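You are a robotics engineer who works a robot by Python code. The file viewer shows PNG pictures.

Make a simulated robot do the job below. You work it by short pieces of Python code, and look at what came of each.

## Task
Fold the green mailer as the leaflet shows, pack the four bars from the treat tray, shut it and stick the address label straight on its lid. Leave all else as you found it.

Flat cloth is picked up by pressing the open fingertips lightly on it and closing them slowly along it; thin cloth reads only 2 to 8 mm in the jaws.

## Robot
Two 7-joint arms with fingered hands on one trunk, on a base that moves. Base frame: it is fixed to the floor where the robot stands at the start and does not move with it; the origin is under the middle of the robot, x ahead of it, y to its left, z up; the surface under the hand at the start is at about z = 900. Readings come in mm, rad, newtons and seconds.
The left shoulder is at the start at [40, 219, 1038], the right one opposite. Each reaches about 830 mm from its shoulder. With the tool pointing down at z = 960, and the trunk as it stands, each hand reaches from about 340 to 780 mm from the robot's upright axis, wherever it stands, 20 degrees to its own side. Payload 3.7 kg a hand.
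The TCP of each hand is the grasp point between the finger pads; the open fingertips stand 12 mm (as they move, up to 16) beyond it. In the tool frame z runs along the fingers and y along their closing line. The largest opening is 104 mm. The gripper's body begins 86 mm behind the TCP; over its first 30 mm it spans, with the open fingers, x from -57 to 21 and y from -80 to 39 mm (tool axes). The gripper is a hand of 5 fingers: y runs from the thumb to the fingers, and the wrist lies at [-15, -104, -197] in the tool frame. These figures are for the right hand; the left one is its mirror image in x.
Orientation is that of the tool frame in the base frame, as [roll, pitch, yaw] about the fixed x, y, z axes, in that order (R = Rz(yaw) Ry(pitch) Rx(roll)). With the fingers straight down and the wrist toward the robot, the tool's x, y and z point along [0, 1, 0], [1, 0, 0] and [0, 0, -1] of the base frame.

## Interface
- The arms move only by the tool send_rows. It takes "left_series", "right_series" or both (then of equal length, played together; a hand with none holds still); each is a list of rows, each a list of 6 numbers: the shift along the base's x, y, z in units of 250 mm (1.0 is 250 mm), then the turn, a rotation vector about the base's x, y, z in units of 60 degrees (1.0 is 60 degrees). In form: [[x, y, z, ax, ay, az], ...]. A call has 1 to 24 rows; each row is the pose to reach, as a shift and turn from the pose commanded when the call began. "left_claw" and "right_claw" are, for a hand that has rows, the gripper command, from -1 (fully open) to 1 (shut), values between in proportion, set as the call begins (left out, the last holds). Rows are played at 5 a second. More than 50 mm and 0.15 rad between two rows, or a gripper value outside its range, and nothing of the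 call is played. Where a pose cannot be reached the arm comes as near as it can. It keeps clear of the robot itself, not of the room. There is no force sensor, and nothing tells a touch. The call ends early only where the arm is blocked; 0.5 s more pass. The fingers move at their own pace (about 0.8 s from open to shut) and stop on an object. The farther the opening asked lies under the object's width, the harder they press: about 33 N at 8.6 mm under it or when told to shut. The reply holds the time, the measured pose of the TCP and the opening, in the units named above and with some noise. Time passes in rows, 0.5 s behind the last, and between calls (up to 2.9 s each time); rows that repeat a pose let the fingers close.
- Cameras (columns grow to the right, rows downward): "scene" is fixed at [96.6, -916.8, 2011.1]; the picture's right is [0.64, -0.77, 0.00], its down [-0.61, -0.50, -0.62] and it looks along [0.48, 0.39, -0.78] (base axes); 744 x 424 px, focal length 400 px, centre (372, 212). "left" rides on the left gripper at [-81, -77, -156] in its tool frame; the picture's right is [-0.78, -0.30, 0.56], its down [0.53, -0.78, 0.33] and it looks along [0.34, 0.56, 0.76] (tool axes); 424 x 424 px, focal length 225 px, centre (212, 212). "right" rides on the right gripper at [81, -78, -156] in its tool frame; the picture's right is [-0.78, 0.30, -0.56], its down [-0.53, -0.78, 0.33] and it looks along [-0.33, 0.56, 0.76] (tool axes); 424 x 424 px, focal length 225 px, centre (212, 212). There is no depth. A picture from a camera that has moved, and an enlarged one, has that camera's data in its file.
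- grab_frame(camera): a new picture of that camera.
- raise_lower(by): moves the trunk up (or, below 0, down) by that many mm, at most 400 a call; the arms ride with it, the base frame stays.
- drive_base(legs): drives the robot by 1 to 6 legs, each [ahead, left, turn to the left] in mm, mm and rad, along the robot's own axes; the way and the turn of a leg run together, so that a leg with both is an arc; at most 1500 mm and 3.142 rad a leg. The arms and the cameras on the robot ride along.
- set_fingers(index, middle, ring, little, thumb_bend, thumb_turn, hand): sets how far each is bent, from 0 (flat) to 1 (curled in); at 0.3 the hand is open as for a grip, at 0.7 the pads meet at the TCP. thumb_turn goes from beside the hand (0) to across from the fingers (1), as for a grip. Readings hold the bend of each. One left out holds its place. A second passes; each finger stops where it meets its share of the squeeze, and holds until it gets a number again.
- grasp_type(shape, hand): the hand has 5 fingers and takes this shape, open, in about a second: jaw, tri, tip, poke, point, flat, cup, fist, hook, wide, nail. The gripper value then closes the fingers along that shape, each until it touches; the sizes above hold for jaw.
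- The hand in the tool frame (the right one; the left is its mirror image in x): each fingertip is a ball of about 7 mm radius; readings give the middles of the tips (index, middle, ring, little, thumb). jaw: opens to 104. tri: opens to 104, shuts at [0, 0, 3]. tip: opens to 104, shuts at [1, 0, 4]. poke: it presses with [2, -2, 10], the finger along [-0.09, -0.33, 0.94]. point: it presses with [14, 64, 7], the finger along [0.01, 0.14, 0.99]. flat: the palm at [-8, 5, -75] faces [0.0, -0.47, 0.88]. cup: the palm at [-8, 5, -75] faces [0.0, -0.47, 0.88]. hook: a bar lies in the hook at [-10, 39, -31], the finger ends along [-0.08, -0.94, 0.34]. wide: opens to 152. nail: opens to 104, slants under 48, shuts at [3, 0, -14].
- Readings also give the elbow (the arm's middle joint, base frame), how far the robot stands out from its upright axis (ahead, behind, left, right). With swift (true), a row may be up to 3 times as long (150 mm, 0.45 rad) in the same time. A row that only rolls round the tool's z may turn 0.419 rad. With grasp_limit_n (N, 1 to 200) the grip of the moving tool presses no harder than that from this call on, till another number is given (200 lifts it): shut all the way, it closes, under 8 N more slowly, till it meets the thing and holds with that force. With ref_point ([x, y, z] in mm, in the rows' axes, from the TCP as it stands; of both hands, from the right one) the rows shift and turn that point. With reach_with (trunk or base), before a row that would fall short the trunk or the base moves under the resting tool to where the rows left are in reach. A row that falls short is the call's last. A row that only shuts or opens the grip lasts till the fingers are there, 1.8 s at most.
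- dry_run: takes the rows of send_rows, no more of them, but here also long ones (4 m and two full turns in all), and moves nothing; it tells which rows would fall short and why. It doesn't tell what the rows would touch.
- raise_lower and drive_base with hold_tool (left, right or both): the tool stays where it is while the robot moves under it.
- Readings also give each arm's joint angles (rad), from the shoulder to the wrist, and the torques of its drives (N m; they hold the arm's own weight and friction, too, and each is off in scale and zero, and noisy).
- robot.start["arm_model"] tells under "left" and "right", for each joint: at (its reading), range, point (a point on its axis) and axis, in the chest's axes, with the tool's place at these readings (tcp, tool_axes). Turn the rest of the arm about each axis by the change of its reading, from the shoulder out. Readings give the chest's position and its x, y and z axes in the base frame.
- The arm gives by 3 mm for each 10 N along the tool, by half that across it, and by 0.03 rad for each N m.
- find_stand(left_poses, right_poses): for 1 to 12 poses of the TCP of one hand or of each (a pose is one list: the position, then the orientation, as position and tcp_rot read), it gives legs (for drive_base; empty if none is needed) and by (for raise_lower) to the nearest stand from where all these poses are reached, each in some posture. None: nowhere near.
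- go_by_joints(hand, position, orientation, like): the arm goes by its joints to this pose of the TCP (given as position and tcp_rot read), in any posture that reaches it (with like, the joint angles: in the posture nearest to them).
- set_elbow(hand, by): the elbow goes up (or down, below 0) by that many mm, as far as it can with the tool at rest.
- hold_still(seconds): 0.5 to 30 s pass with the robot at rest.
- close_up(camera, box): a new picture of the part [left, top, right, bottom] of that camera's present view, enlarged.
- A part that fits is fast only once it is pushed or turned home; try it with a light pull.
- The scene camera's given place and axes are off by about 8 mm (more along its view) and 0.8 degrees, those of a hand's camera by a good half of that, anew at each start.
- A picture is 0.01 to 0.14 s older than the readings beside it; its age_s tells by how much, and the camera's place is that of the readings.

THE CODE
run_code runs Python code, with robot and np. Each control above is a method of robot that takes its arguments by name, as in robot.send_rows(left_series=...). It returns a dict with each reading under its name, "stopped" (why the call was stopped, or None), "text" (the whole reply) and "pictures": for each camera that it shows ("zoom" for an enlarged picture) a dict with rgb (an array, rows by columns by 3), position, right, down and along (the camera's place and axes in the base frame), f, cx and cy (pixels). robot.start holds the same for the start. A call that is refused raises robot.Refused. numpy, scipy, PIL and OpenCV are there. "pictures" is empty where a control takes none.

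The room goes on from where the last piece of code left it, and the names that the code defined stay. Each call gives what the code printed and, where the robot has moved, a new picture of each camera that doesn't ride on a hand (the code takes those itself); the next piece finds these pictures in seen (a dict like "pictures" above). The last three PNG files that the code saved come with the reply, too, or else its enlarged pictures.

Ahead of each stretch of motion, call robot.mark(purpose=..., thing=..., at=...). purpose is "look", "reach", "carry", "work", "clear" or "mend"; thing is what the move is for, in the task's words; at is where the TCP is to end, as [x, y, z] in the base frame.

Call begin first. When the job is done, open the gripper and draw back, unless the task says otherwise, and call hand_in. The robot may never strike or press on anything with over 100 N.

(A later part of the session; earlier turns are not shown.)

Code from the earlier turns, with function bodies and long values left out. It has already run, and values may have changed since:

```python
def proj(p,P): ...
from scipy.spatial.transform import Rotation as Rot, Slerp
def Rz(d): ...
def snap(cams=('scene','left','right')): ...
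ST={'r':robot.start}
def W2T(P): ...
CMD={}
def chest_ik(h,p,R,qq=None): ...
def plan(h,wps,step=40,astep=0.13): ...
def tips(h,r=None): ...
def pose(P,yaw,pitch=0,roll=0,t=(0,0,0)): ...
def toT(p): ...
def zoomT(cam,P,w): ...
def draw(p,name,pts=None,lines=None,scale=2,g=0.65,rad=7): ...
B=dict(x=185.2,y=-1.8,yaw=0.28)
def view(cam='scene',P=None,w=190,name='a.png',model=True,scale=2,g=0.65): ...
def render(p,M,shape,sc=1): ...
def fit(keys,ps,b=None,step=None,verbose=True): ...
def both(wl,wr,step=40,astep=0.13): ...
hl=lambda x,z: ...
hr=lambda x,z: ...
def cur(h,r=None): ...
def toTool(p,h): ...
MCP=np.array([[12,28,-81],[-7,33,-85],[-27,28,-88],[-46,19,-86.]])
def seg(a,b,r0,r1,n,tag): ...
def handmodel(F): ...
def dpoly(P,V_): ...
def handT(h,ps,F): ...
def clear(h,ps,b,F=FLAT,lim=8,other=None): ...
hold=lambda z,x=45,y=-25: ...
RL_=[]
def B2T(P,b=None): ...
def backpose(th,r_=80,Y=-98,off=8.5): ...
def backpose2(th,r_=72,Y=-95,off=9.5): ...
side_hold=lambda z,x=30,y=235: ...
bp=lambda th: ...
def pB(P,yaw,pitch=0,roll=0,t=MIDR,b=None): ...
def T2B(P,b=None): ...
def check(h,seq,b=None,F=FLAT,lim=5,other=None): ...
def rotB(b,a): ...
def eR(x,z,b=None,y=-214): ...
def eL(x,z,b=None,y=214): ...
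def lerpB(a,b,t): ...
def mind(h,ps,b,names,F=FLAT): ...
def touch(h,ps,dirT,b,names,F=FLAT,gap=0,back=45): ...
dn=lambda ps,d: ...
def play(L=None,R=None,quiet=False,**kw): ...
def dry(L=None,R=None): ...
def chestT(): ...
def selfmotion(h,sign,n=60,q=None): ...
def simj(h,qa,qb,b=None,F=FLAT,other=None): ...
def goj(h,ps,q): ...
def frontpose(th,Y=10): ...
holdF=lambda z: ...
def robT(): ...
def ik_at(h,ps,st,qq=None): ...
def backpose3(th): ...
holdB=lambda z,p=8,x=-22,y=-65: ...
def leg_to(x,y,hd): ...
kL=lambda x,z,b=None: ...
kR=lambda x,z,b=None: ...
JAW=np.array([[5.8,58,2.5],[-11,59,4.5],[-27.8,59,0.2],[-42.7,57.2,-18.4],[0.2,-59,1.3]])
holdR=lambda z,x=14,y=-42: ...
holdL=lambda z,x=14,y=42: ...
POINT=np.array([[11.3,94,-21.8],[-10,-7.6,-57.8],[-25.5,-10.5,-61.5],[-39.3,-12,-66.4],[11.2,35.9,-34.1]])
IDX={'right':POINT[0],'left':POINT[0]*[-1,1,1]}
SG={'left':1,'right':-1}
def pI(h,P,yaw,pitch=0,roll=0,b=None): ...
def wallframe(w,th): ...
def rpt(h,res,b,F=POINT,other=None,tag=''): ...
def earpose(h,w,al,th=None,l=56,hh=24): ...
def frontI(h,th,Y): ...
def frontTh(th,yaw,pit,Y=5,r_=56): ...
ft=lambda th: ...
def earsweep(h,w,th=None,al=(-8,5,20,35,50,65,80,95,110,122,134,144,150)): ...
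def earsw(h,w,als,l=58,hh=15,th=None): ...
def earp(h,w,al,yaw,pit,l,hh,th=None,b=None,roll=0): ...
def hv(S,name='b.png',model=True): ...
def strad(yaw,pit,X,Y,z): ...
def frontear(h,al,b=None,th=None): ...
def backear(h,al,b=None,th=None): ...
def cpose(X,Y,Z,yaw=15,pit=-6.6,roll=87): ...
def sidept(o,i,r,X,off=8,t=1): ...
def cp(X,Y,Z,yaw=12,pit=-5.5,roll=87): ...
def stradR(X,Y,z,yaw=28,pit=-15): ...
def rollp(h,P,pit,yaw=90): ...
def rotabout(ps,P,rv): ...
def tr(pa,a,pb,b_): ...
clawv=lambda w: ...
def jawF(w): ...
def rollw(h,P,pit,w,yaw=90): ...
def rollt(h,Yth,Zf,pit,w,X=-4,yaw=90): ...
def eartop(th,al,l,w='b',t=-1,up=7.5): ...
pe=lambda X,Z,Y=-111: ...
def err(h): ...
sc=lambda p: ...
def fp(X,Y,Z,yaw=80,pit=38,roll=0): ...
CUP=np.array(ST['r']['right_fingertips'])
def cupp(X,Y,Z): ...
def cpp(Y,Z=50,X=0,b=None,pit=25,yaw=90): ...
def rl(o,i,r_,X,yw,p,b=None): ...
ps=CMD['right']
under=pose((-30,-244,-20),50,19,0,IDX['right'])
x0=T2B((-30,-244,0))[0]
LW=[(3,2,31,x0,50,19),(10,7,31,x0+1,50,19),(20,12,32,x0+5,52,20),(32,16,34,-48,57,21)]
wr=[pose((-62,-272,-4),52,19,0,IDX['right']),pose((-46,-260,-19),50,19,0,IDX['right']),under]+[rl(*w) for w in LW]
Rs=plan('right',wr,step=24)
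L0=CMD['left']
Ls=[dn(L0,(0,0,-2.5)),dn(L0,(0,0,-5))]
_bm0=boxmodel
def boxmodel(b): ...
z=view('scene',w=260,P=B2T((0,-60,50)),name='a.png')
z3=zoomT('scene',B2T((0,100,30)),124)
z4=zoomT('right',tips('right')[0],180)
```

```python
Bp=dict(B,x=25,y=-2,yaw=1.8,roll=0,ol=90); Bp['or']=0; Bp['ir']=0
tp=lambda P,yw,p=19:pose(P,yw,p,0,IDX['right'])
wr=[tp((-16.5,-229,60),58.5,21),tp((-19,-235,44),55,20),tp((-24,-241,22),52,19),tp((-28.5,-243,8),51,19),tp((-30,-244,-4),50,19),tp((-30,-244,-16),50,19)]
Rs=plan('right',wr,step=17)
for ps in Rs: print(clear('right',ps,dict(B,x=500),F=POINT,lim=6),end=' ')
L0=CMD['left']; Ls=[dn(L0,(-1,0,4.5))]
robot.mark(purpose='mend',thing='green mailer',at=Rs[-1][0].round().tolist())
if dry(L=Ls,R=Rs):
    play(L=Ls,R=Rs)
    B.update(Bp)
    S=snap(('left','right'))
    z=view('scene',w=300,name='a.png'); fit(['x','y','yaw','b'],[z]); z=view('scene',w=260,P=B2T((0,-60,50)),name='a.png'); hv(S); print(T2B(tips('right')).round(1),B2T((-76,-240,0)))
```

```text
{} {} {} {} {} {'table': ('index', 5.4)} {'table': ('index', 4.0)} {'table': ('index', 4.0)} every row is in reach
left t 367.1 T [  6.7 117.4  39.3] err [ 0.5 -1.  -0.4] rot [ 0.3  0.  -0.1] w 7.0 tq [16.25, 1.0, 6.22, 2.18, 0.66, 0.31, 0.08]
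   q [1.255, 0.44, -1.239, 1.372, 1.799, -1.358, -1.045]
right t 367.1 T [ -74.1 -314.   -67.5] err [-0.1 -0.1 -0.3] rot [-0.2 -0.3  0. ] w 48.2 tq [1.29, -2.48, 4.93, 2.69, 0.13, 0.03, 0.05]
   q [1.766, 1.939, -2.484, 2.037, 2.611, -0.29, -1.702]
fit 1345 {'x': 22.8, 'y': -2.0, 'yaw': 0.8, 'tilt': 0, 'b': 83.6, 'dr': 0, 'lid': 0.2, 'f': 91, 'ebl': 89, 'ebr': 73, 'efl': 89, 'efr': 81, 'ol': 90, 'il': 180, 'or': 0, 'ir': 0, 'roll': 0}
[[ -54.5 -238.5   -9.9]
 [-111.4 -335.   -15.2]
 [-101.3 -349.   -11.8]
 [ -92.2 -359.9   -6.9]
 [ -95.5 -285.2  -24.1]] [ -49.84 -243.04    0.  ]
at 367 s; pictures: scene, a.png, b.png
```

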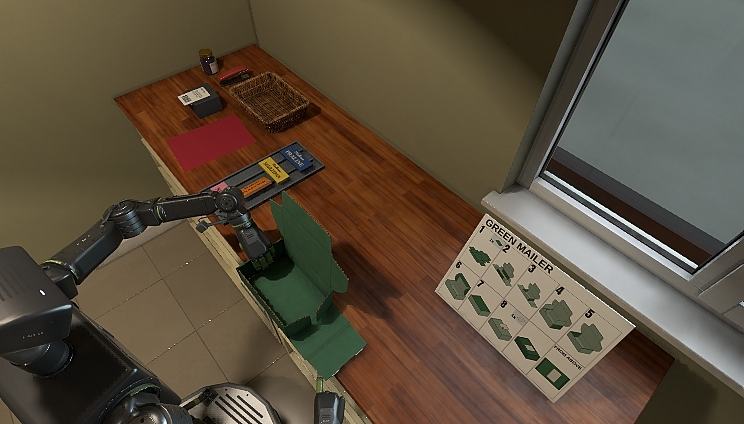

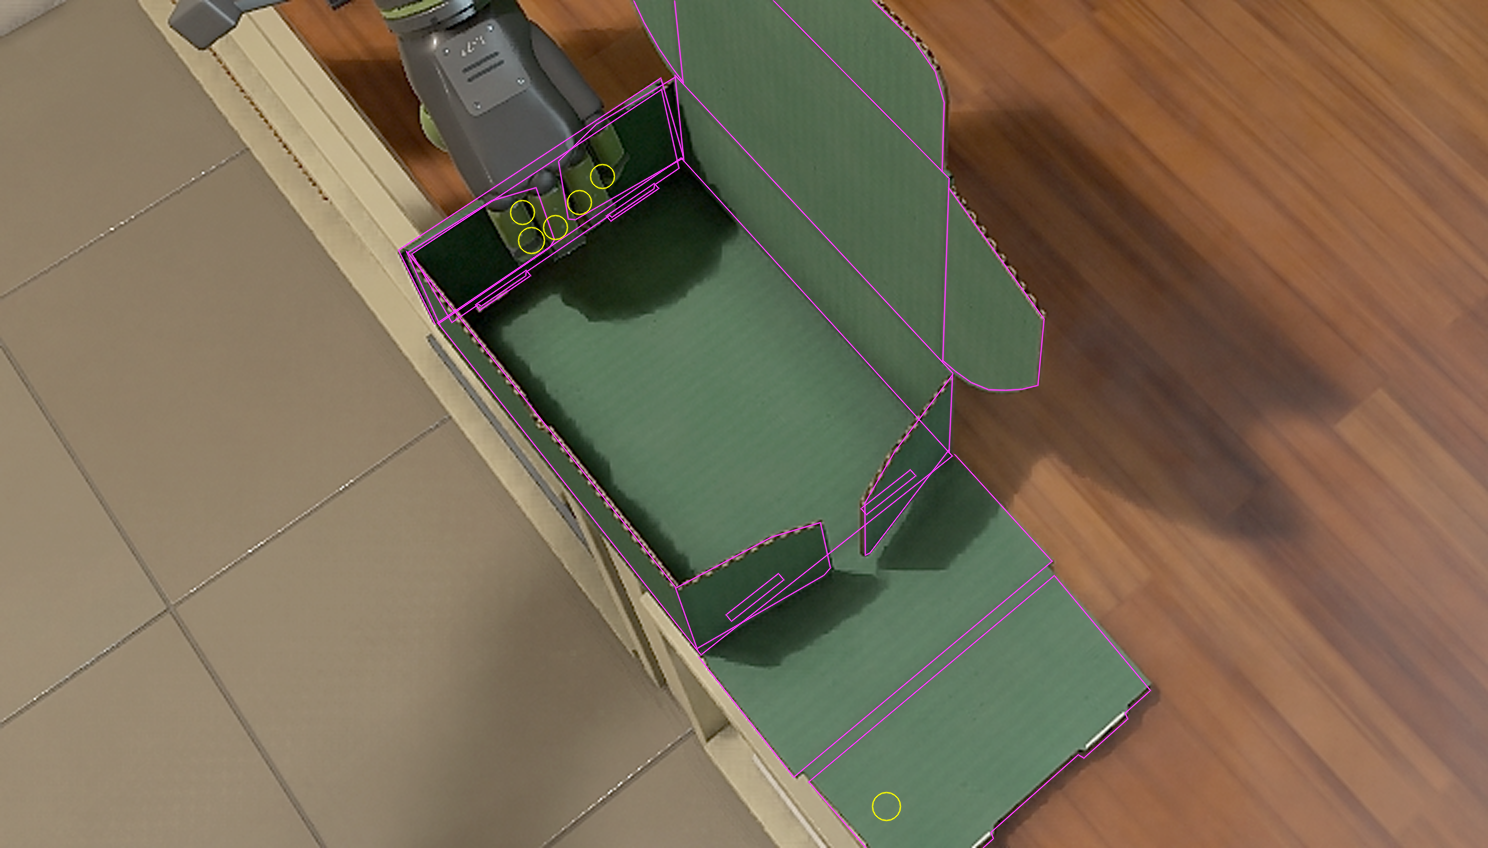

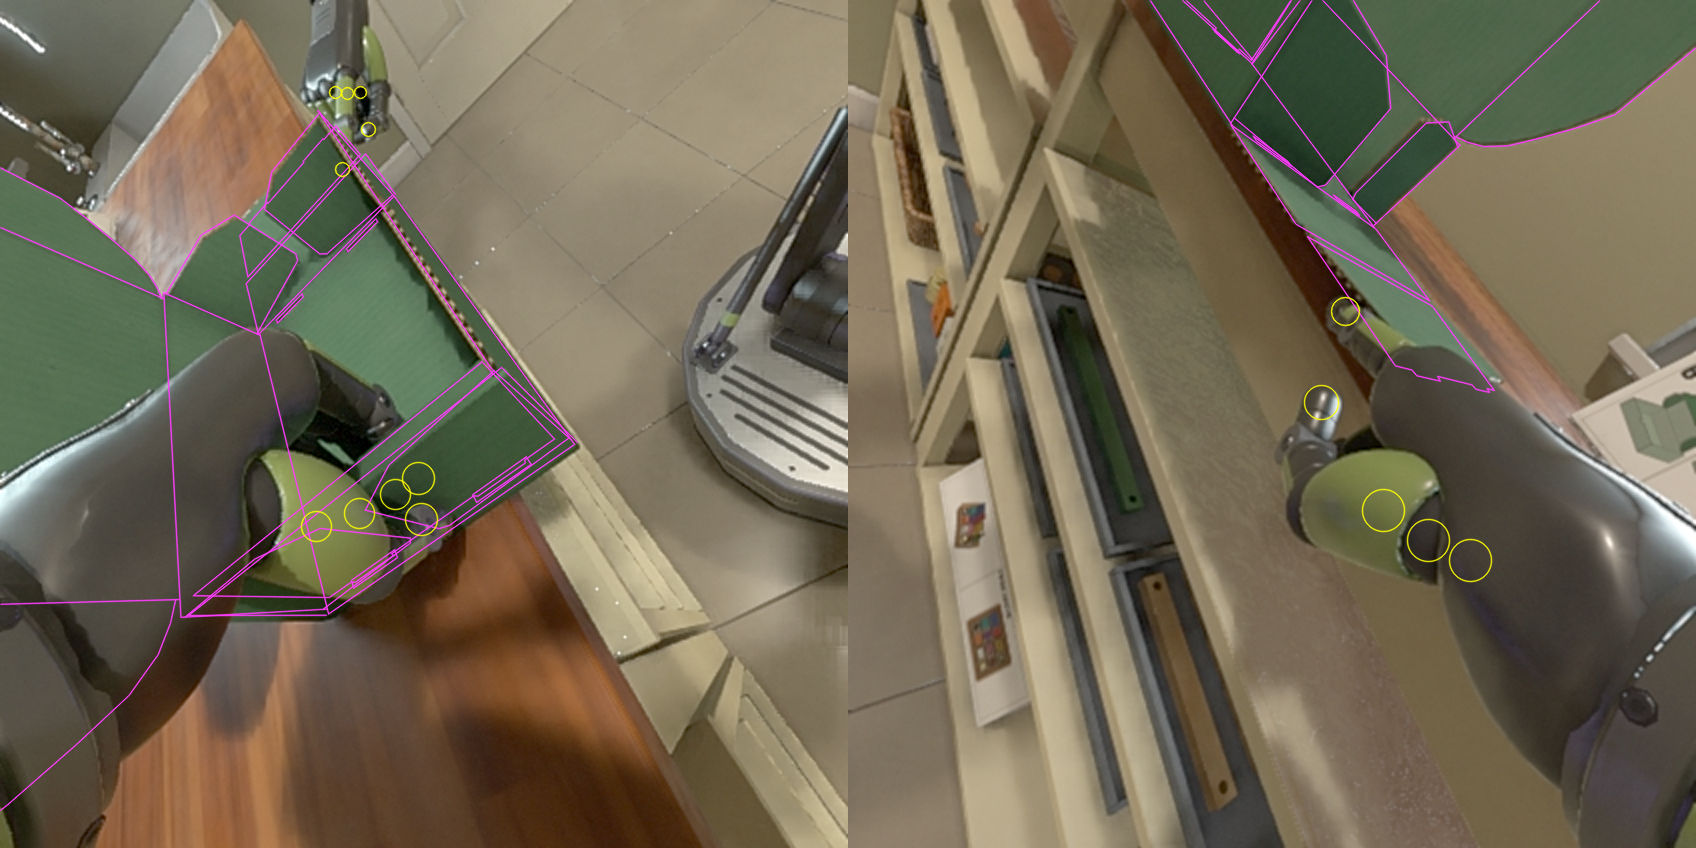

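```python
c0=T2B(W2T(CMD['left'][0])); print(c0)
L0=CMD['left']; W=56
wl=[dn(L0,(0,0,3)),dn(L0,(0,0,25)),dn(L0,(0,-3,55)),pB((-6,92,108),-90,1,0,(0,0,0)),pB((6,45,98),-89,1,0,(0,0,0)),pB((12,22,60),-88,1.2,0,(0,0,0)),holdL(26,12,20)]
Ls=[L0]+plan('left',wl,step=36)
check('left',Ls[3:],F=jawF(W),lim=6)
robot.mark(purpose='reach',thing='base of the green mailer',at=Ls[-1][0].round().tolist())
if dry(L=Ls):
    play(L=Ls,left_claw=clawv(W))
    S=snap(('left','right'))
    z=view('scene',w=300,name='a.png'); fit(['x','y','yaw','b'],[z]); z=view('scene',w=260,P=B2T((0,0,50)),name='a.png'); hv(S); print(T2B(tips('left')).round(1),B2T((-76,-240,0)))
```

```text
[-14.91 120.56  39.68]
every row is in reach
!!! STOPPED stopped in row 10 (left hand): the arm was blocked; the commanded pose is now the measured one []
left t 370.9 T [37.9 16.9 75.7] err [0. 0. 0.] rot [0. 0. 0.] w 57.1 tq [16.35, -0.54, 6.47, 2.27, 0.65, 0.53, 0.14]
   q [1.349, 0.201, -1.271, 1.267, 1.724, -1.269, -0.789]
fit 3576 {'x': 16.8, 'y': 6.7, 'yaw': 4.3, 'tilt': 0, 'b': 79.6, 'dr': 0, 'lid': 0.2, 'f': 91, 'ebl': 89, 'ebr': 73, 'efl': 89, 'efr': 81, 'ol': 90, 'il': 180, 'or': 0, 'ir': 0, 'roll': 0}
[[ 14.9 -27.6  71.7]
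 [ 32.8 -27.2  71.6]
 [ 48.6 -28.5  75.6]
 [ 65.  -31.   87.7]
 [ 24.6  43.1  72.7]] [ -40.99 -238.32    0.  ]
at 371 s; pictures: scene, a.png, b.png
```

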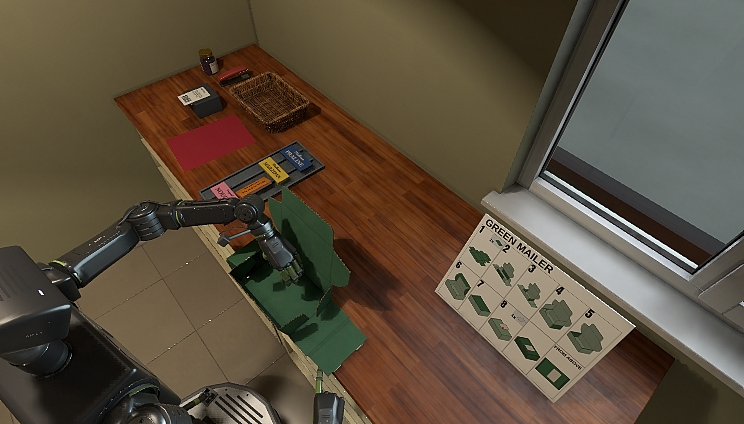

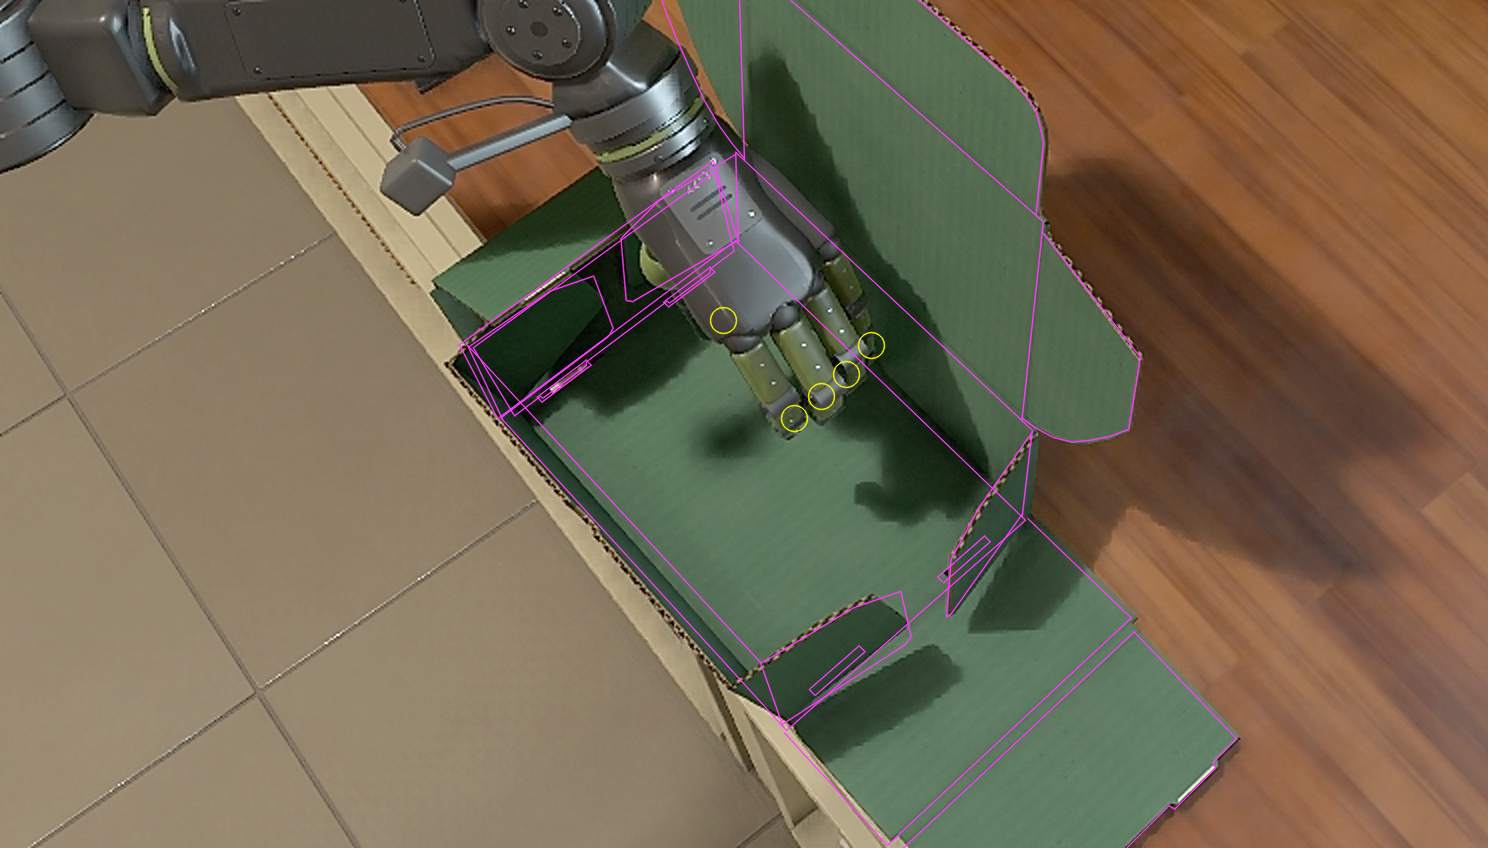

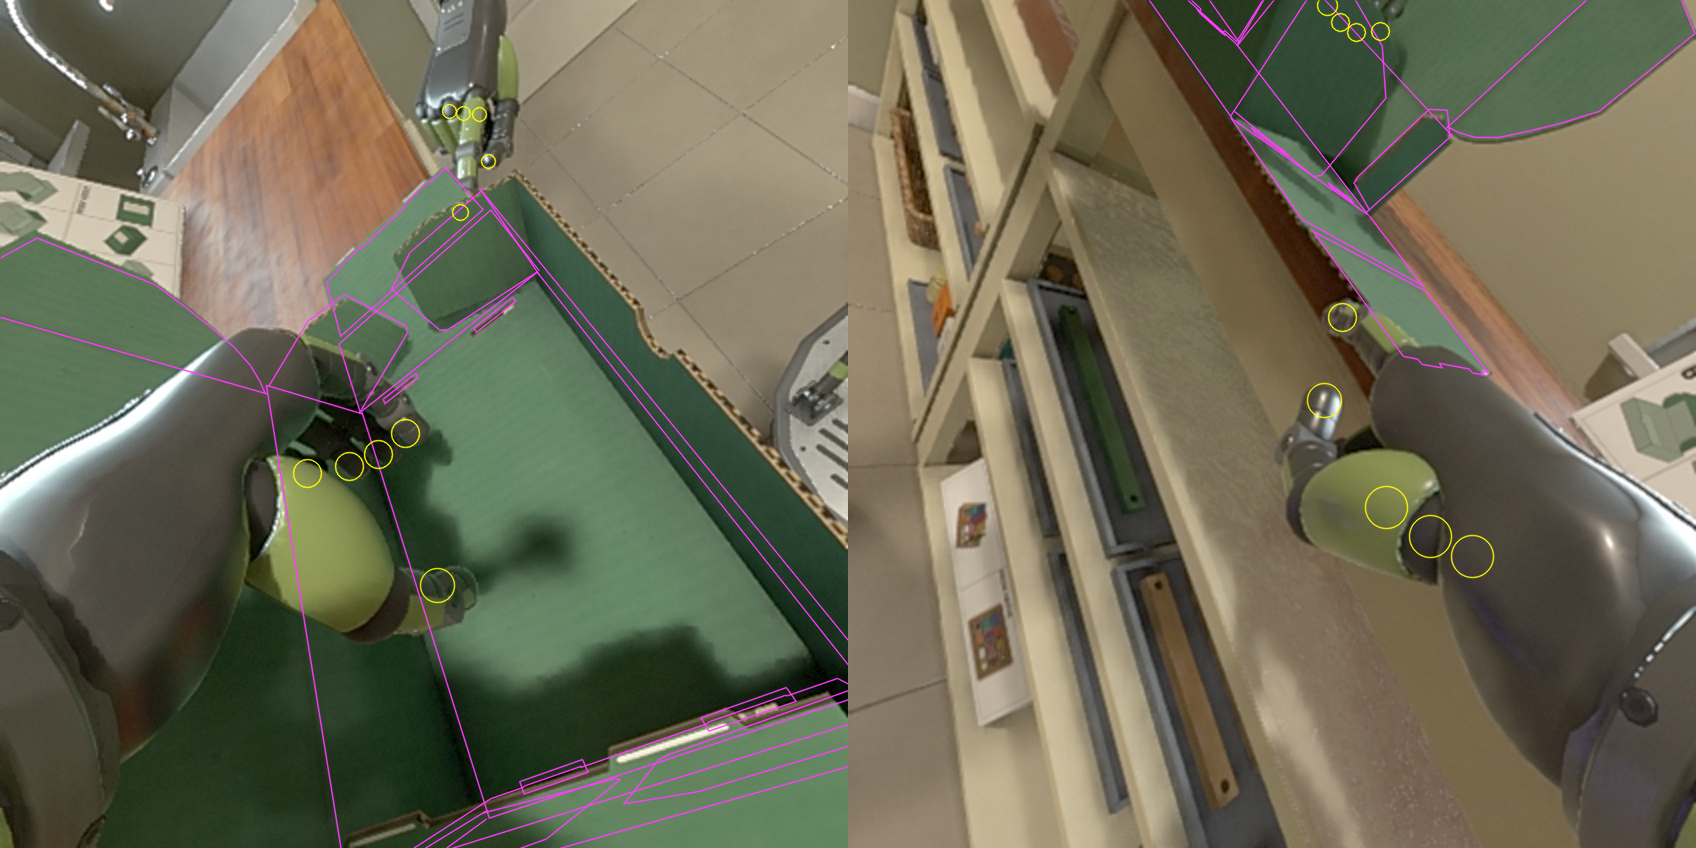

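```python
B.update(ol=58,il=115,f=72,b=80,efl=75,ebl=72,x=22,y=0,yaw=2)
z=view('scene',w=300,name='a.png'); fit(['x','y','yaw','b','ol','il'],[z,toT(S['left'])]); 
z3=zoomT('scene',B2T((0,120,50)),124); draw(z3,'a.png',g=0.5,lines=[boxmodel(B)[k] for k in ('ol','il','f','b')])
p=robot.close_up(camera='left',box=[250,290,424,424])['pictures']['zoom']; draw(p,'b.png',g=0.6)
p=robot.close_up(camera='scene',box=[560,290,650,370])['pictures']['zoom']; draw(p,'c.png',g=0.9)
print(RL_[-1]['text'])
```

```text
fit 3765 {'x': 23.2, 'y': 7.6, 'yaw': 3.0, 'tilt': 0, 'b': 80.9, 'dr': 0, 'lid': 0.2, 'f': 72, 'ebl': 72, 'ebr': 73, 'efl': 75, 'efr': 81, 'ol': 53.7, 'il': 106.7, 'or': 0, 'ir': 0, 'roll': 0}
time_s: 370.9
left_position: [397.0, -353.0, 975.7]
left_tcp_rot: [-3.139, -0.002, -0.1]
left_grip_width: 57.1
left_shape: jaw
left_bend: [0.48, 0.48, 0.48, 0.47, 0.47, 1.0]
left_fingertips: [[-6.0, 36.4, 3.9], [11.8, 35.6, 4.0], [27.7, 36.5, 0.1], [44.1, 38.6, -12.0], [2.0, -34.5, 3.1]]
left_joint angles: [1.349, 0.201, -1.271, 1.267, 1.724, -1.269, -0.789]
left_joint torques: [16.35, -0.54, 6.47, 2.27, 0.65, 0.53, 0.14]
left_elbow: [225.4, -30.6, 1132.5]
right_position: [238.2, -663.4, 831.4]
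right_tcp_rot: [2.81, 0.004, 2.293]
right_grip_width: 45.2
right_shape: fingers
right_bend: [0.01, 1.0, 1.0, 1.0, 1.0, 0.93]
right_fingertips: [[10.9, 96.4, -24.1], [-8.5, -6.7, -57.6], [-25.3, -9.4, -62.0], [-39.4, -10.0, -67.3], [12.0, 35.9, -33.6]]
right_joint angles: [1.773, 1.939, -2.494, 2.035, 2.611, -0.288, -1.707]
right_joint torques: [0.54, -0.98, 5.34, 2.55, 0.06, -0.04, 0.07]
right_elbow: [-108.9, -850.8, 1157.9]
left joints allow a turn about the tool's z of: [1.047, -3.316]
trunk travel left (down, up): [-433.0, 39.0]
robot x, y, heading: [-94.6, -326.7, 0.094]
stands out: [577.0, 320.0, 335.0, 589.0]
chest position: [-92.1, -327.4, 1194.5]
chest axes: [[0.9958, 0.0919, -0.0032], [-0.0919, 0.9958, 0.0023], [0.0034, -0.002, 1.0]]
stopped in row 10 (left hand): the arm was blocked; the commanded pose is now the measured one
at 371 s; pictures: a.png, b.png, c.png
```

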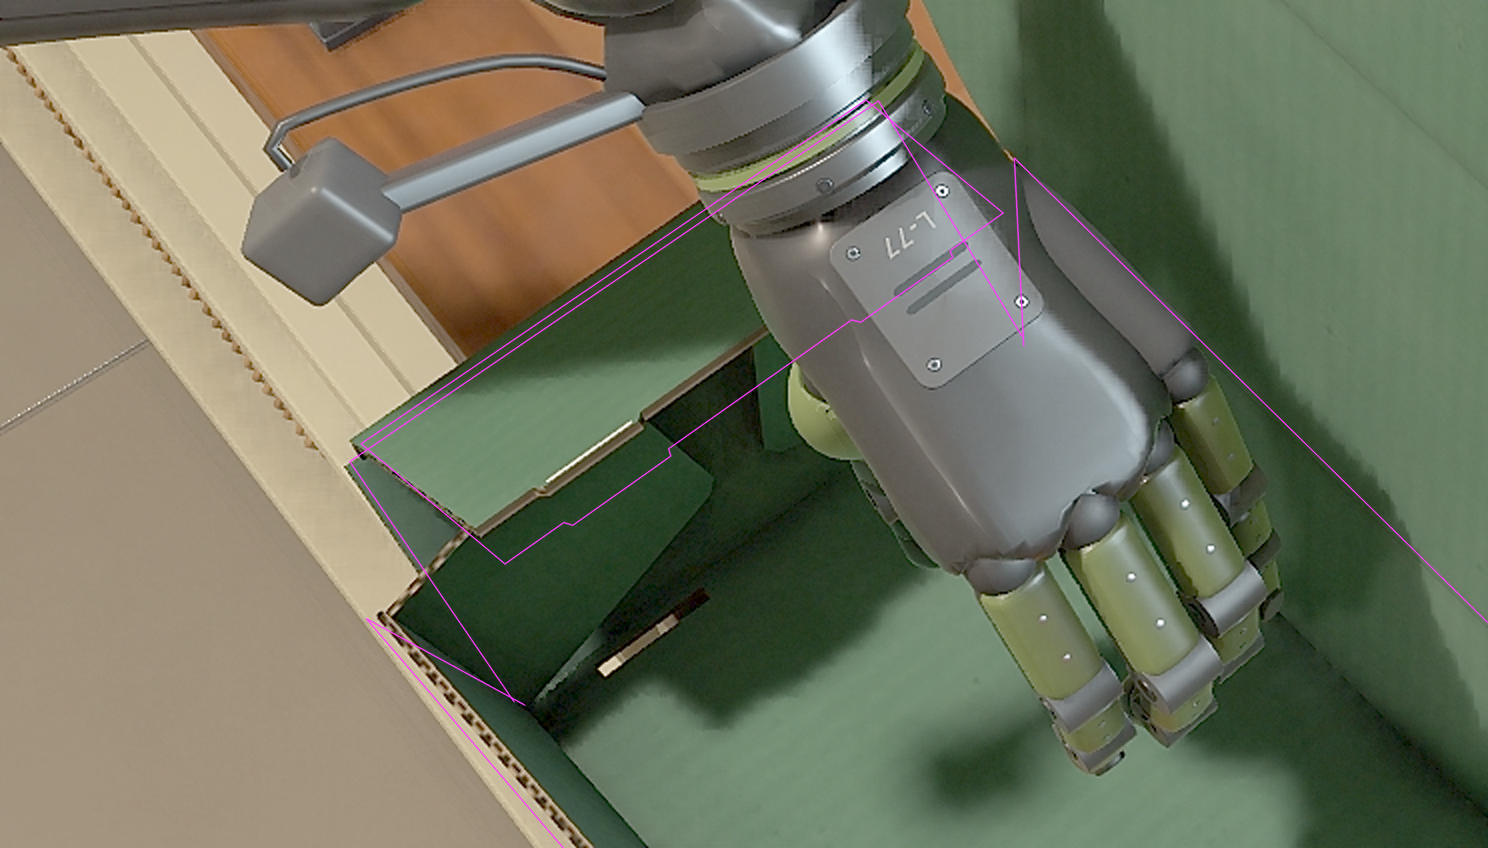

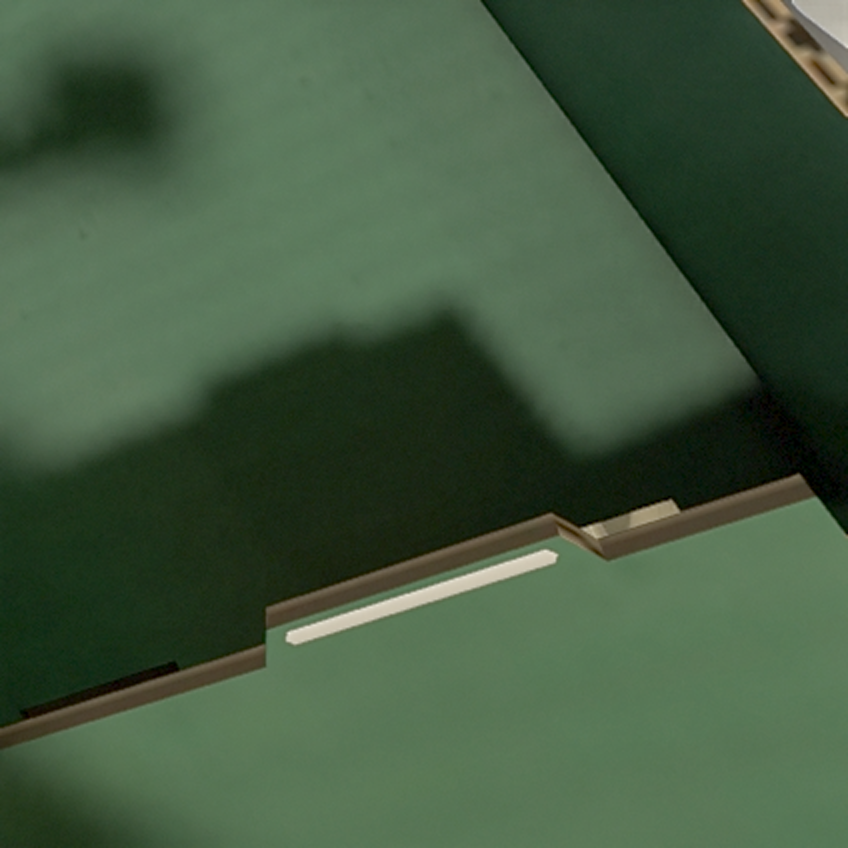

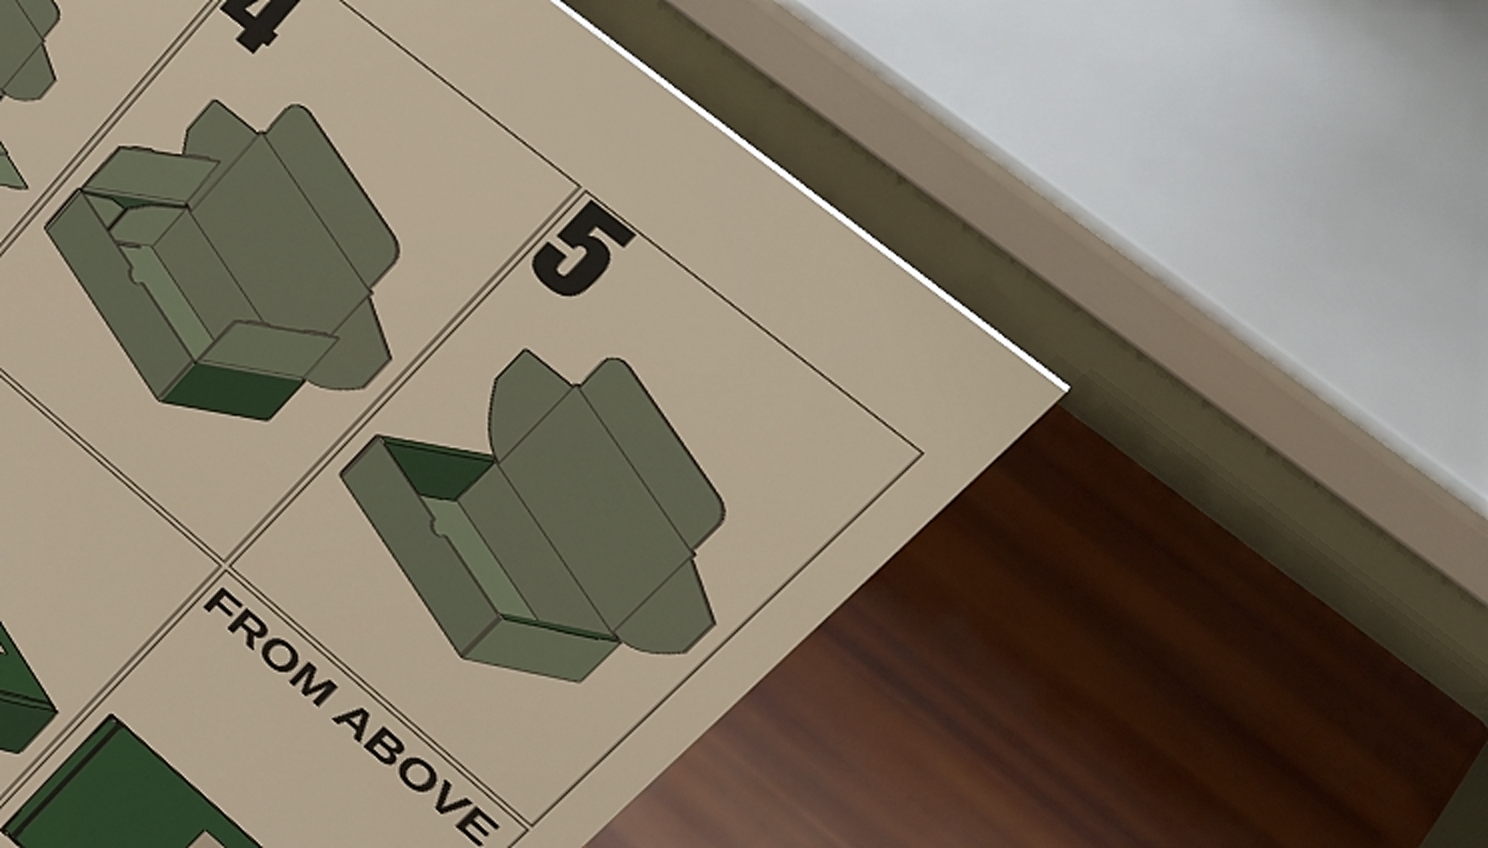

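```python
from scipy.optimize import least_squares
def fitpts(keys,obs,b=None):
    "obs: (picture,(u,v) in the 2x drawing,panel,index)"
    b=B if b is None else b
    def res(x):
        M=boxmodel(dict(b,**dict(zip(keys,x))))
        return np.concatenate([proj(p,M[k][i])*2-np.array(uv) for p,uv,k,i in obs])
    s=least_squares(res,[b.get(k,0.) for k in keys]); b.update({k:round(float(v),1) for k,v in zip(keys,s.x)}); print({k:b[k] for k in keys},res(s.x).round())
B.update(y=4,il=85)
fitpts(['y','ol','il','f','efl'],[(z3,(355,443),'il',0),(z3,(478,533),'il',1),(z3,(545,494),'il',3),(z3,(641,424),'il',4),(z3,(347,466),'ol',1),(z3,(383,614),'f',2),(z3,(711,487),'efl',3)])
z=view('scene',w=280,name='a.png'); fit(['x','y','yaw','b'],[z]); z=view('scene',w=280,name='a.png'); hv(S); print(MCP)
```

```text
{'y': 3.6, 'ol': 44.6, 'il': 107.9, 'f': 76.7, 'efl': 107.8} [ -0.   2.  -0.  -0.  -0.  -1.   2.   1.  -1.  -1.  11.  -4. -11.   4.]
fit 1656 {'x': 23.2, 'y': 7.6, 'yaw': 3.0, 'tilt': 0, 'b': 80.8, 'dr': 0, 'lid': 0.2, 'f': 76.7, 'ebl': 72, 'ebr': 73, 'efl': 107.8, 'efr': 81, 'ol': 44.6, 'il': 107.9, 'or': 0, 'ir': 0, 'roll': 0}
[[ 12.  28. -81.]
 [ -7.  33. -85.]
 [-27.  28. -88.]
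 [-46.  19. -86.]]
at 371 s; pictures: a.png, b.png
```

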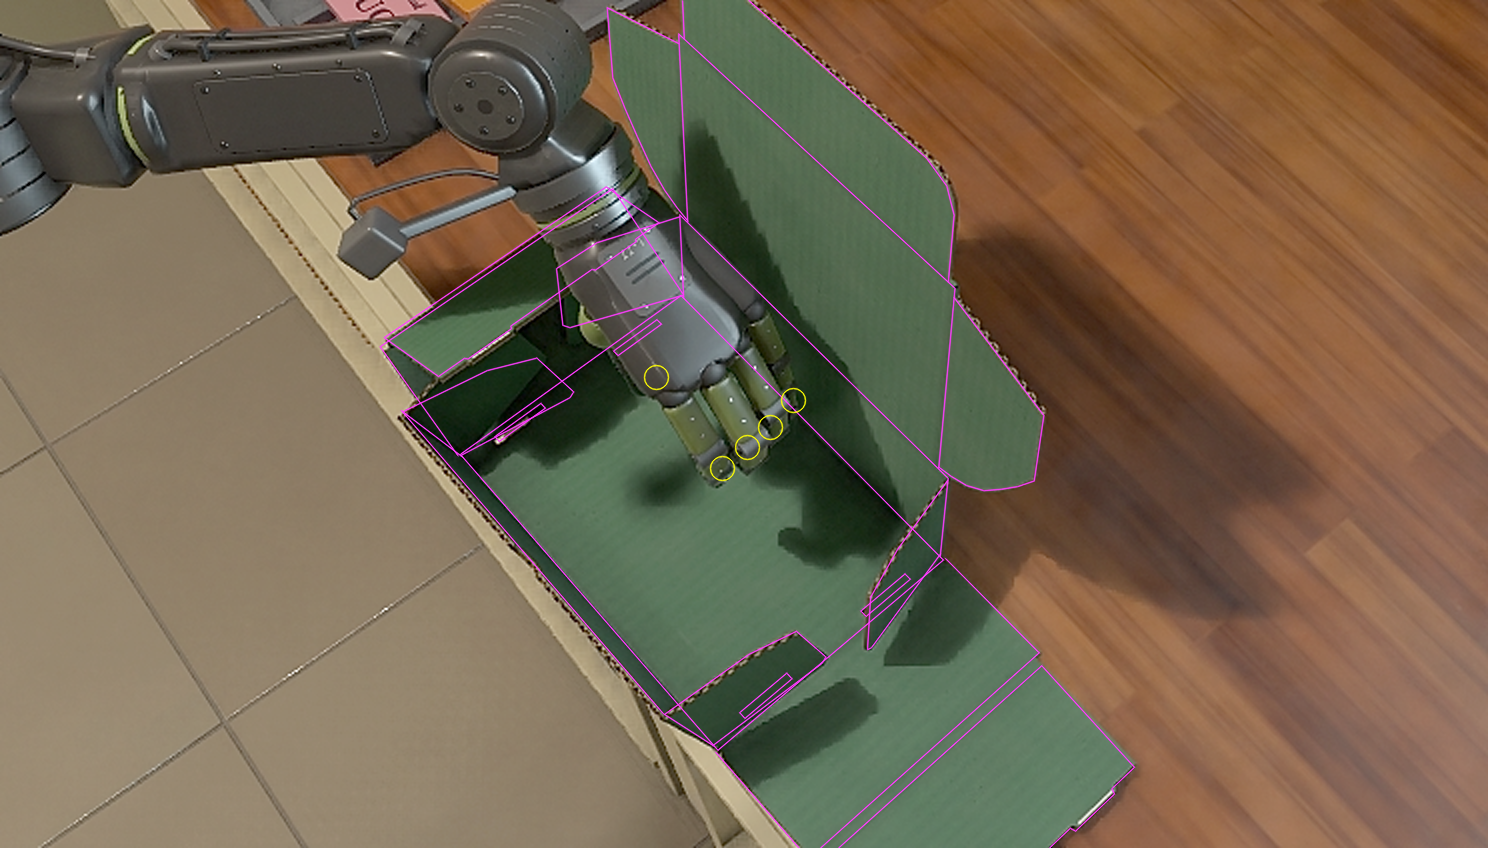

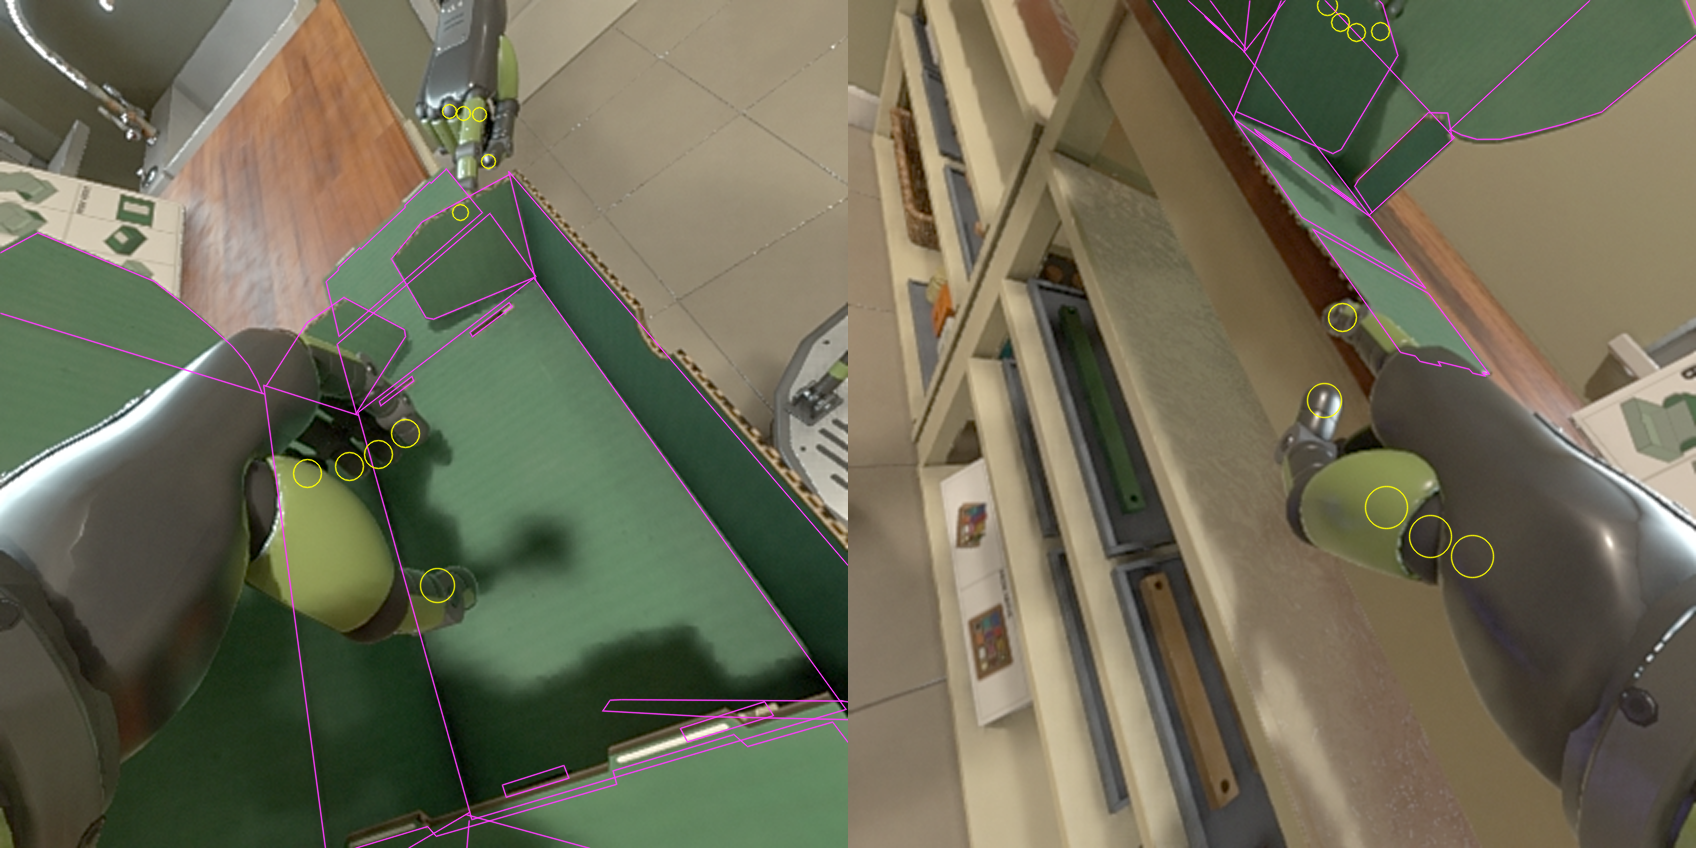

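```python
B.update(efl=80,ebl=76,y=6.5)
pe=lambda X,Z,Y=-111,yw=85,p=36:pB((X,Y,Z),yw,p,0,IDX['right'])
for w,k,X,th in (('b','ebr',65,81),('b','ebr',46,90),('f','efr',-52,77),('f','efr',-32,90)):
    ps,wh,s=touch('right',pe(X,90),(0,0,-1),dict(B,**{w:th}),[k],F=POINT,back=25); print(w,th,X,'contact Z',90-s,wh,clear('right',ps,dict(B,**{w:th}),F=POINT,lim=15),np.round(chest_ik('right',*ps)[0],2))
# left: thumb under the outer wall
def wallthumb(h,o,r_,pit,w,X=-12,off=9.5,yaw=90):
    a=np.radians(o); P=np.array([X,SG[h]*(123+r_*np.cos(a)+off*np.sin(a)),1.8+r_*np.sin(a)-off*np.cos(a)])
    return pB(P,-SG[h]*yaw,pit,0,jawF(w)[4]*([-1,1,1] if h=='left' else 1))
q=ST['r']['left_joint angles']
for o,r_,pit,w in ((45,66,38,104),(55,64,36,104),(70,62,32,104),(82,60,28,104),(89,58,25,104),(89,55,24,60)):
    ps=wallthumb('left',o,r_,pit,w); q,e,er=chest_ik('left',*ps,qq=q)
    print(o,T2B(W2T((jawF(w)*[-1,1,1])[[1,4]]@ps[1].T+ps[0])).round().tolist(),np.round(q,2),round(e),clear('left',ps,dict(B,ol=o,il=104,f=89,b=84),F=jawF(w),lim=10))
```

```text
b 81 65 contact Z 85.5 ebr:index {'ebr': ('index', 0.2)} [ 1.04  1.06 -1.37  1.23  2.82 -1.06 -1.79]
b 90 46 contact Z 81.6 ebr:index {'ebr': ('index', 0.2)} [ 1.01  1.11 -1.37  1.32  2.83 -1.01 -1.81]
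f 77 -52 contact Z 89.0 efr:index {'efr': ('index', 0.3)} [ 2.08  1.52 -2.57  1.97  2.86 -0.69 -1.83]
f 90 -32 contact Z 80.8 efr:index {'efr': ('index', 0.2)} [ 0.81  1.31 -1.28  1.67  2.86 -0.86 -1.87]
45 [[-1.0, 81.0, 112.0], [-12.0, 176.0, 42.0]] [ 0.96  0.57 -0.9   1.28  2.26 -1.31 -1.37] 0 {'ol': ('thumb', 0.7), 'il': ('thumb', 6.2)}
55 [[-1.0, 70.0, 116.0], [-12.0, 167.0, 49.0]] [ 0.98  0.56 -0.92  1.32  2.23 -1.28 -1.32] 0 {'ol': ('thumb', 0.7), 'il': ('thumb', 8.7)}
70 [[-1.0, 51.0, 117.0], [-12.0, 153.0, 57.0]] [ 1.03  0.55 -0.96  1.37  2.16 -1.24 -1.24] 0 {'ol': ('thumb', 0.7)}
82 [[-1.0, 35.0, 112.0], [-12.0, 141.0, 60.0]] [ 1.07  0.53 -1.01  1.4   2.1  -1.21 -1.16] 0 {'efl': ('thumb', -0.5), 'ol': ('thumb', 0.7)}
89 [[-1.0, 25.0, 107.0], [-12.0, 134.0, 60.0]] [ 1.1   0.51 -1.04  1.41  2.05 -1.19 -1.12] 0 {'efl': ('thumb', -7.6), 'ol': ('thumb', 0.7)}
89 [[-1.0, 64.0, 83.0], [-12.0, 133.0, 57.0]] [ 1.08  0.54 -1.04  1.4   2.06 -1.22 -1.16] 0 {'efl': ('thumb', -7.6), 'ol': ('thumb', 0.7), 'il': ('middle', 3.8)}
at 371 s; pictures: none, as the robot has not moved
```

```python
wr=[tp((-47,-262,-15),51),tp((-66,-274,0),53),tp((-60,-255,50),62,25),pe(-20,108,-165,76,32),pe(50,104,-120,84,36),pe(65,94)]
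Rs=plan('right',wr,step=42)
old=CMD['right']; CMD['right']=Rs[-1]
Rs2=plan('right',[pe(65,83),pe(60,80.5),pe(55,79),pe(50,77.8),pe(45,77)],step=12); CMD['right']=old
L0=CMD['left']
wl=[dn(L0,(-4,4,38)),pB((2,50,138),-90,8,0,(0,0,0)),pB((-6,105,135),-90,22,0,(0,0,0)),pB((-12,150,112),-90,34,0,(0,0,0)),wallthumb('left',45,70,38,104,off=24)]
Ls=plan('left',wl,step=36,astep=0.11)
print(len(Rs),len(Ls))
check('left',Ls,F=JAW,lim=8); check('right',Rs[1:],F=POINT,lim=6)
for i in range(min(len(Rs),len(Ls))):
    c=clear('right',Rs[i],dict(B,x=900),F=POINT,other=(Ls[i],JAW))
    if 'other' in c: print(i,c)
dry(L=Ls,R=Rs+Rs2)
```

```text
12 11
9 [  4. 153.  92.] {'ol': ('thumb', 6.2)}  
10 [  4. 149.  72.] {'il': ('index', 5.3)}  
6 [  10. -228.   40.] {} IK 13
right hand would fall short: row 8, 9, 10, 11, 12, 13, 14, 15, 16, 17 (row 8: joint 3, 5 at its end (1 is at the shoulder); short by 30.0 mm and 0.07 rad; another posture of the arm reaches the last pose; with reach_with the robot looks for a place from which the rows are in reach)
at 371 s; pictures: scene
```

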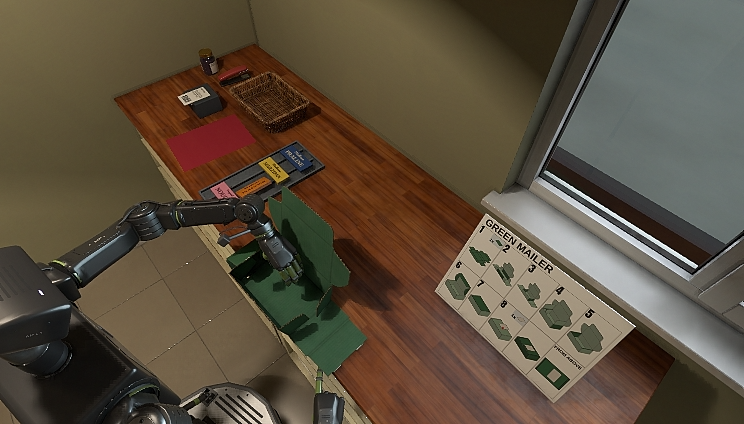

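```python
pe=lambda X,Z,Y=-111,yw=86,p=28:pB((X,Y,Z),yw,p,0,IDX['right'])
CZ={}
for w,k,X,th in (('b','ebr',65,81),('b','ebr',45,90),('f','efr',-52,77),('f','efr',-32,90)):
    ps,wh,s=touch('right',pe(X,90),(0,0,-1),dict(B,**{w:th}),[k],F=POINT,back=25); CZ[w,th]=90-s; print(w,th,X,'contact Z',90-s,wh,clear('right',ps,dict(B,**{w:th}),F=POINT,lim=15))
wr=[tp((-47,-262,-15),51),tp((-66,-274,0),55),tp((-55,-250,50),66,19),pe(-15,108,-165,80,22),pe(50,104,-120,85,26),pe(65,96)]
Rs=plan('right',wr,step=42)
a,b_=CZ['b',81],CZ['b',90]-4.5
old=CMD['right']; CMD['right']=Rs[-1]
Rs2=plan('right',[pe(65,a-2.5)]+[pe(65-20*t,(a-4)*(1-t)+b_*t) for t in (.25,.5,.75,1)],step=12); CMD['right']=old
wl=[dn(L0,(-4,4,38)),pB((2,50,138),-90,8,0,(0,0,0)),pB((-6,105,137),-90,24,0,(0,0,0)),pB((-12,148,120),-90,38,0,(0,0,0)),wallthumb('left',45,74,42,104,off=20)]
Ls=plan('left',wl,step=36,astep=0.11)
check('left',Ls,F=JAW,lim=8); check('right',Rs[1:],F=POINT,lim=6)
dry(L=Ls,R=Rs+Rs2)
```

```text
b 81 65 contact Z 82.9 ebr:index {'ebr': ('index', 0.2)}
b 90 45 contact Z 78.9 ebr:index {'ebr': ('index', 0.3)}
f 77 -52 contact Z 87.2 efr:index {'efr': ('index', 0.3)}
f 90 -32 contact Z 78.8 efr:index {'efr': ('index', 0.2)}
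10 [  4. 153. 100.] {'ol': ('thumb', 4.6), 'il': ('thumb', 5.0)}  
every row is in reach
at 371 s; pictures: scene
```

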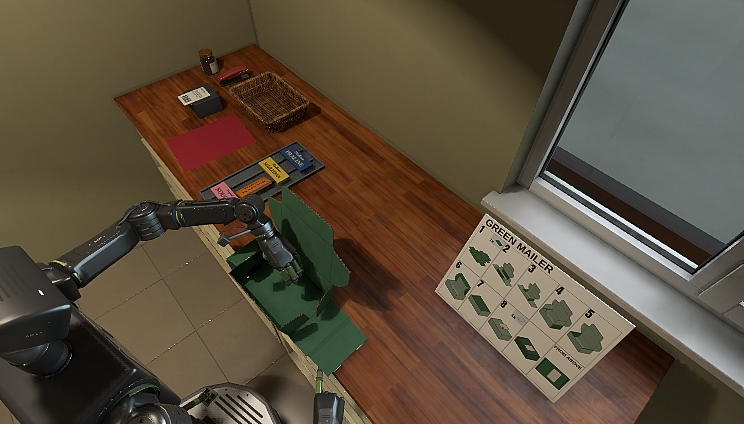

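```python
ok=False
for PIT in (37,35,33):
    pe=lambda X,Z,Y=-111,yw=87,p=None:pB((X,Y,Z),yw,p or PIT,0,IDX['right'])
    for w,k,X,th in (('b','ebr',65,81),('b','ebr',45,90),('f','efr',-52,77),('f','efr',-32,90)):
        ps,wh,s=touch('right',pe(X,90),(0,0,-1),dict(B,**{w:th}),[k],F=POINT,back=25); CZ[w,th]=90-s
    wr=[tp((-47,-262,-15),51),tp((-66,-274,0),55),tp((-55,-250,50),66,19),pe(-15,108,-165,80,22),pe(50,106,-120,86,29),pe(65,98)]
    Rs=plan('right',wr,step=42)
    a,b_=CZ['b',81],CZ['b',90]-4.5
    old=CMD['right']; CMD['right']=Rs[-1]
    Rs2=plan('right',[pe(65,a-2.5)]+[pe(65-20*t,(a-4)*(1-t)+b_*t) for t in (.25,.5,.75,1)],step=12); CMD['right']=old
    if dry(L=Ls,R=Rs+Rs2): ok=True; break
print(PIT,CZ)
if ok:
    robot.mark(purpose='mend',thing='back wall of the green mailer',at=Rs2[-1][0].round().tolist())
    play(L=Ls,R=Rs+Rs2,left_claw=-1)
    B['b']=89
    S=snap(('left','right'))
    z=view('scene',w=280,name='a.png'); fit(['x','y','yaw','b'],[z]); z=view('scene',w=260,name='a.png'); hv(S); print(T2B(tips('right')).round(1)[0],T2B(tips('left')).round(1))
```

```text
every row is in reach
37 {('b', 81): np.float64(85.8), ('b', 90): np.float64(81.9), ('f', 77): np.float64(89.3), ('f', 90): np.float64(81.2)}
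left t 376.2 T [  2.2 151.   84.4] err [-1.6 -1.2  4. ] rot [-0.4 -0.7  0.3] w 97.6 tq [14.58, 1.79, 5.64, 3.43, 1.16, 0.08, 0.1]
   q [0.904, 0.572, -0.813, 1.258, 2.292, -1.351, -1.414]
right t 376.2 T [  84.8 -163.9    3.3] err [-0.5  0.1 -0.1] rot [ 0.2 -0.3 -0.2] w 47.8 tq [11.34, 6.77, 6.1, 1.1, 0.55, -0.15, 0.0]
   q [0.913, 1.072, -1.23, 1.267, 2.77, -1.087, -1.805]
fit 1117 {'x': 22.6, 'y': 6.5, 'yaw': 2.9, 'tilt': 0, 'b': 86.6, 'dr': 0, 'lid': 0.2, 'f': 76.7, 'ebl': 76, 'ebr': 73, 'efl': 80, 'efr': 81, 'ol': 44.6, 'il': 107.9, 'or': 0, 'ir': 0, 'roll': 0}
[  44.2 -110.1   85. ] [[-18.7 101.1 119.9]
 [ -2.2  98.5 121.6]
 [ 15.2 100.8 124. ]
 [ 29.7 117.  136. ]
 [-13.5 189.4  42.9]]
at 380 s; pictures: scene, a.png, b.png
```

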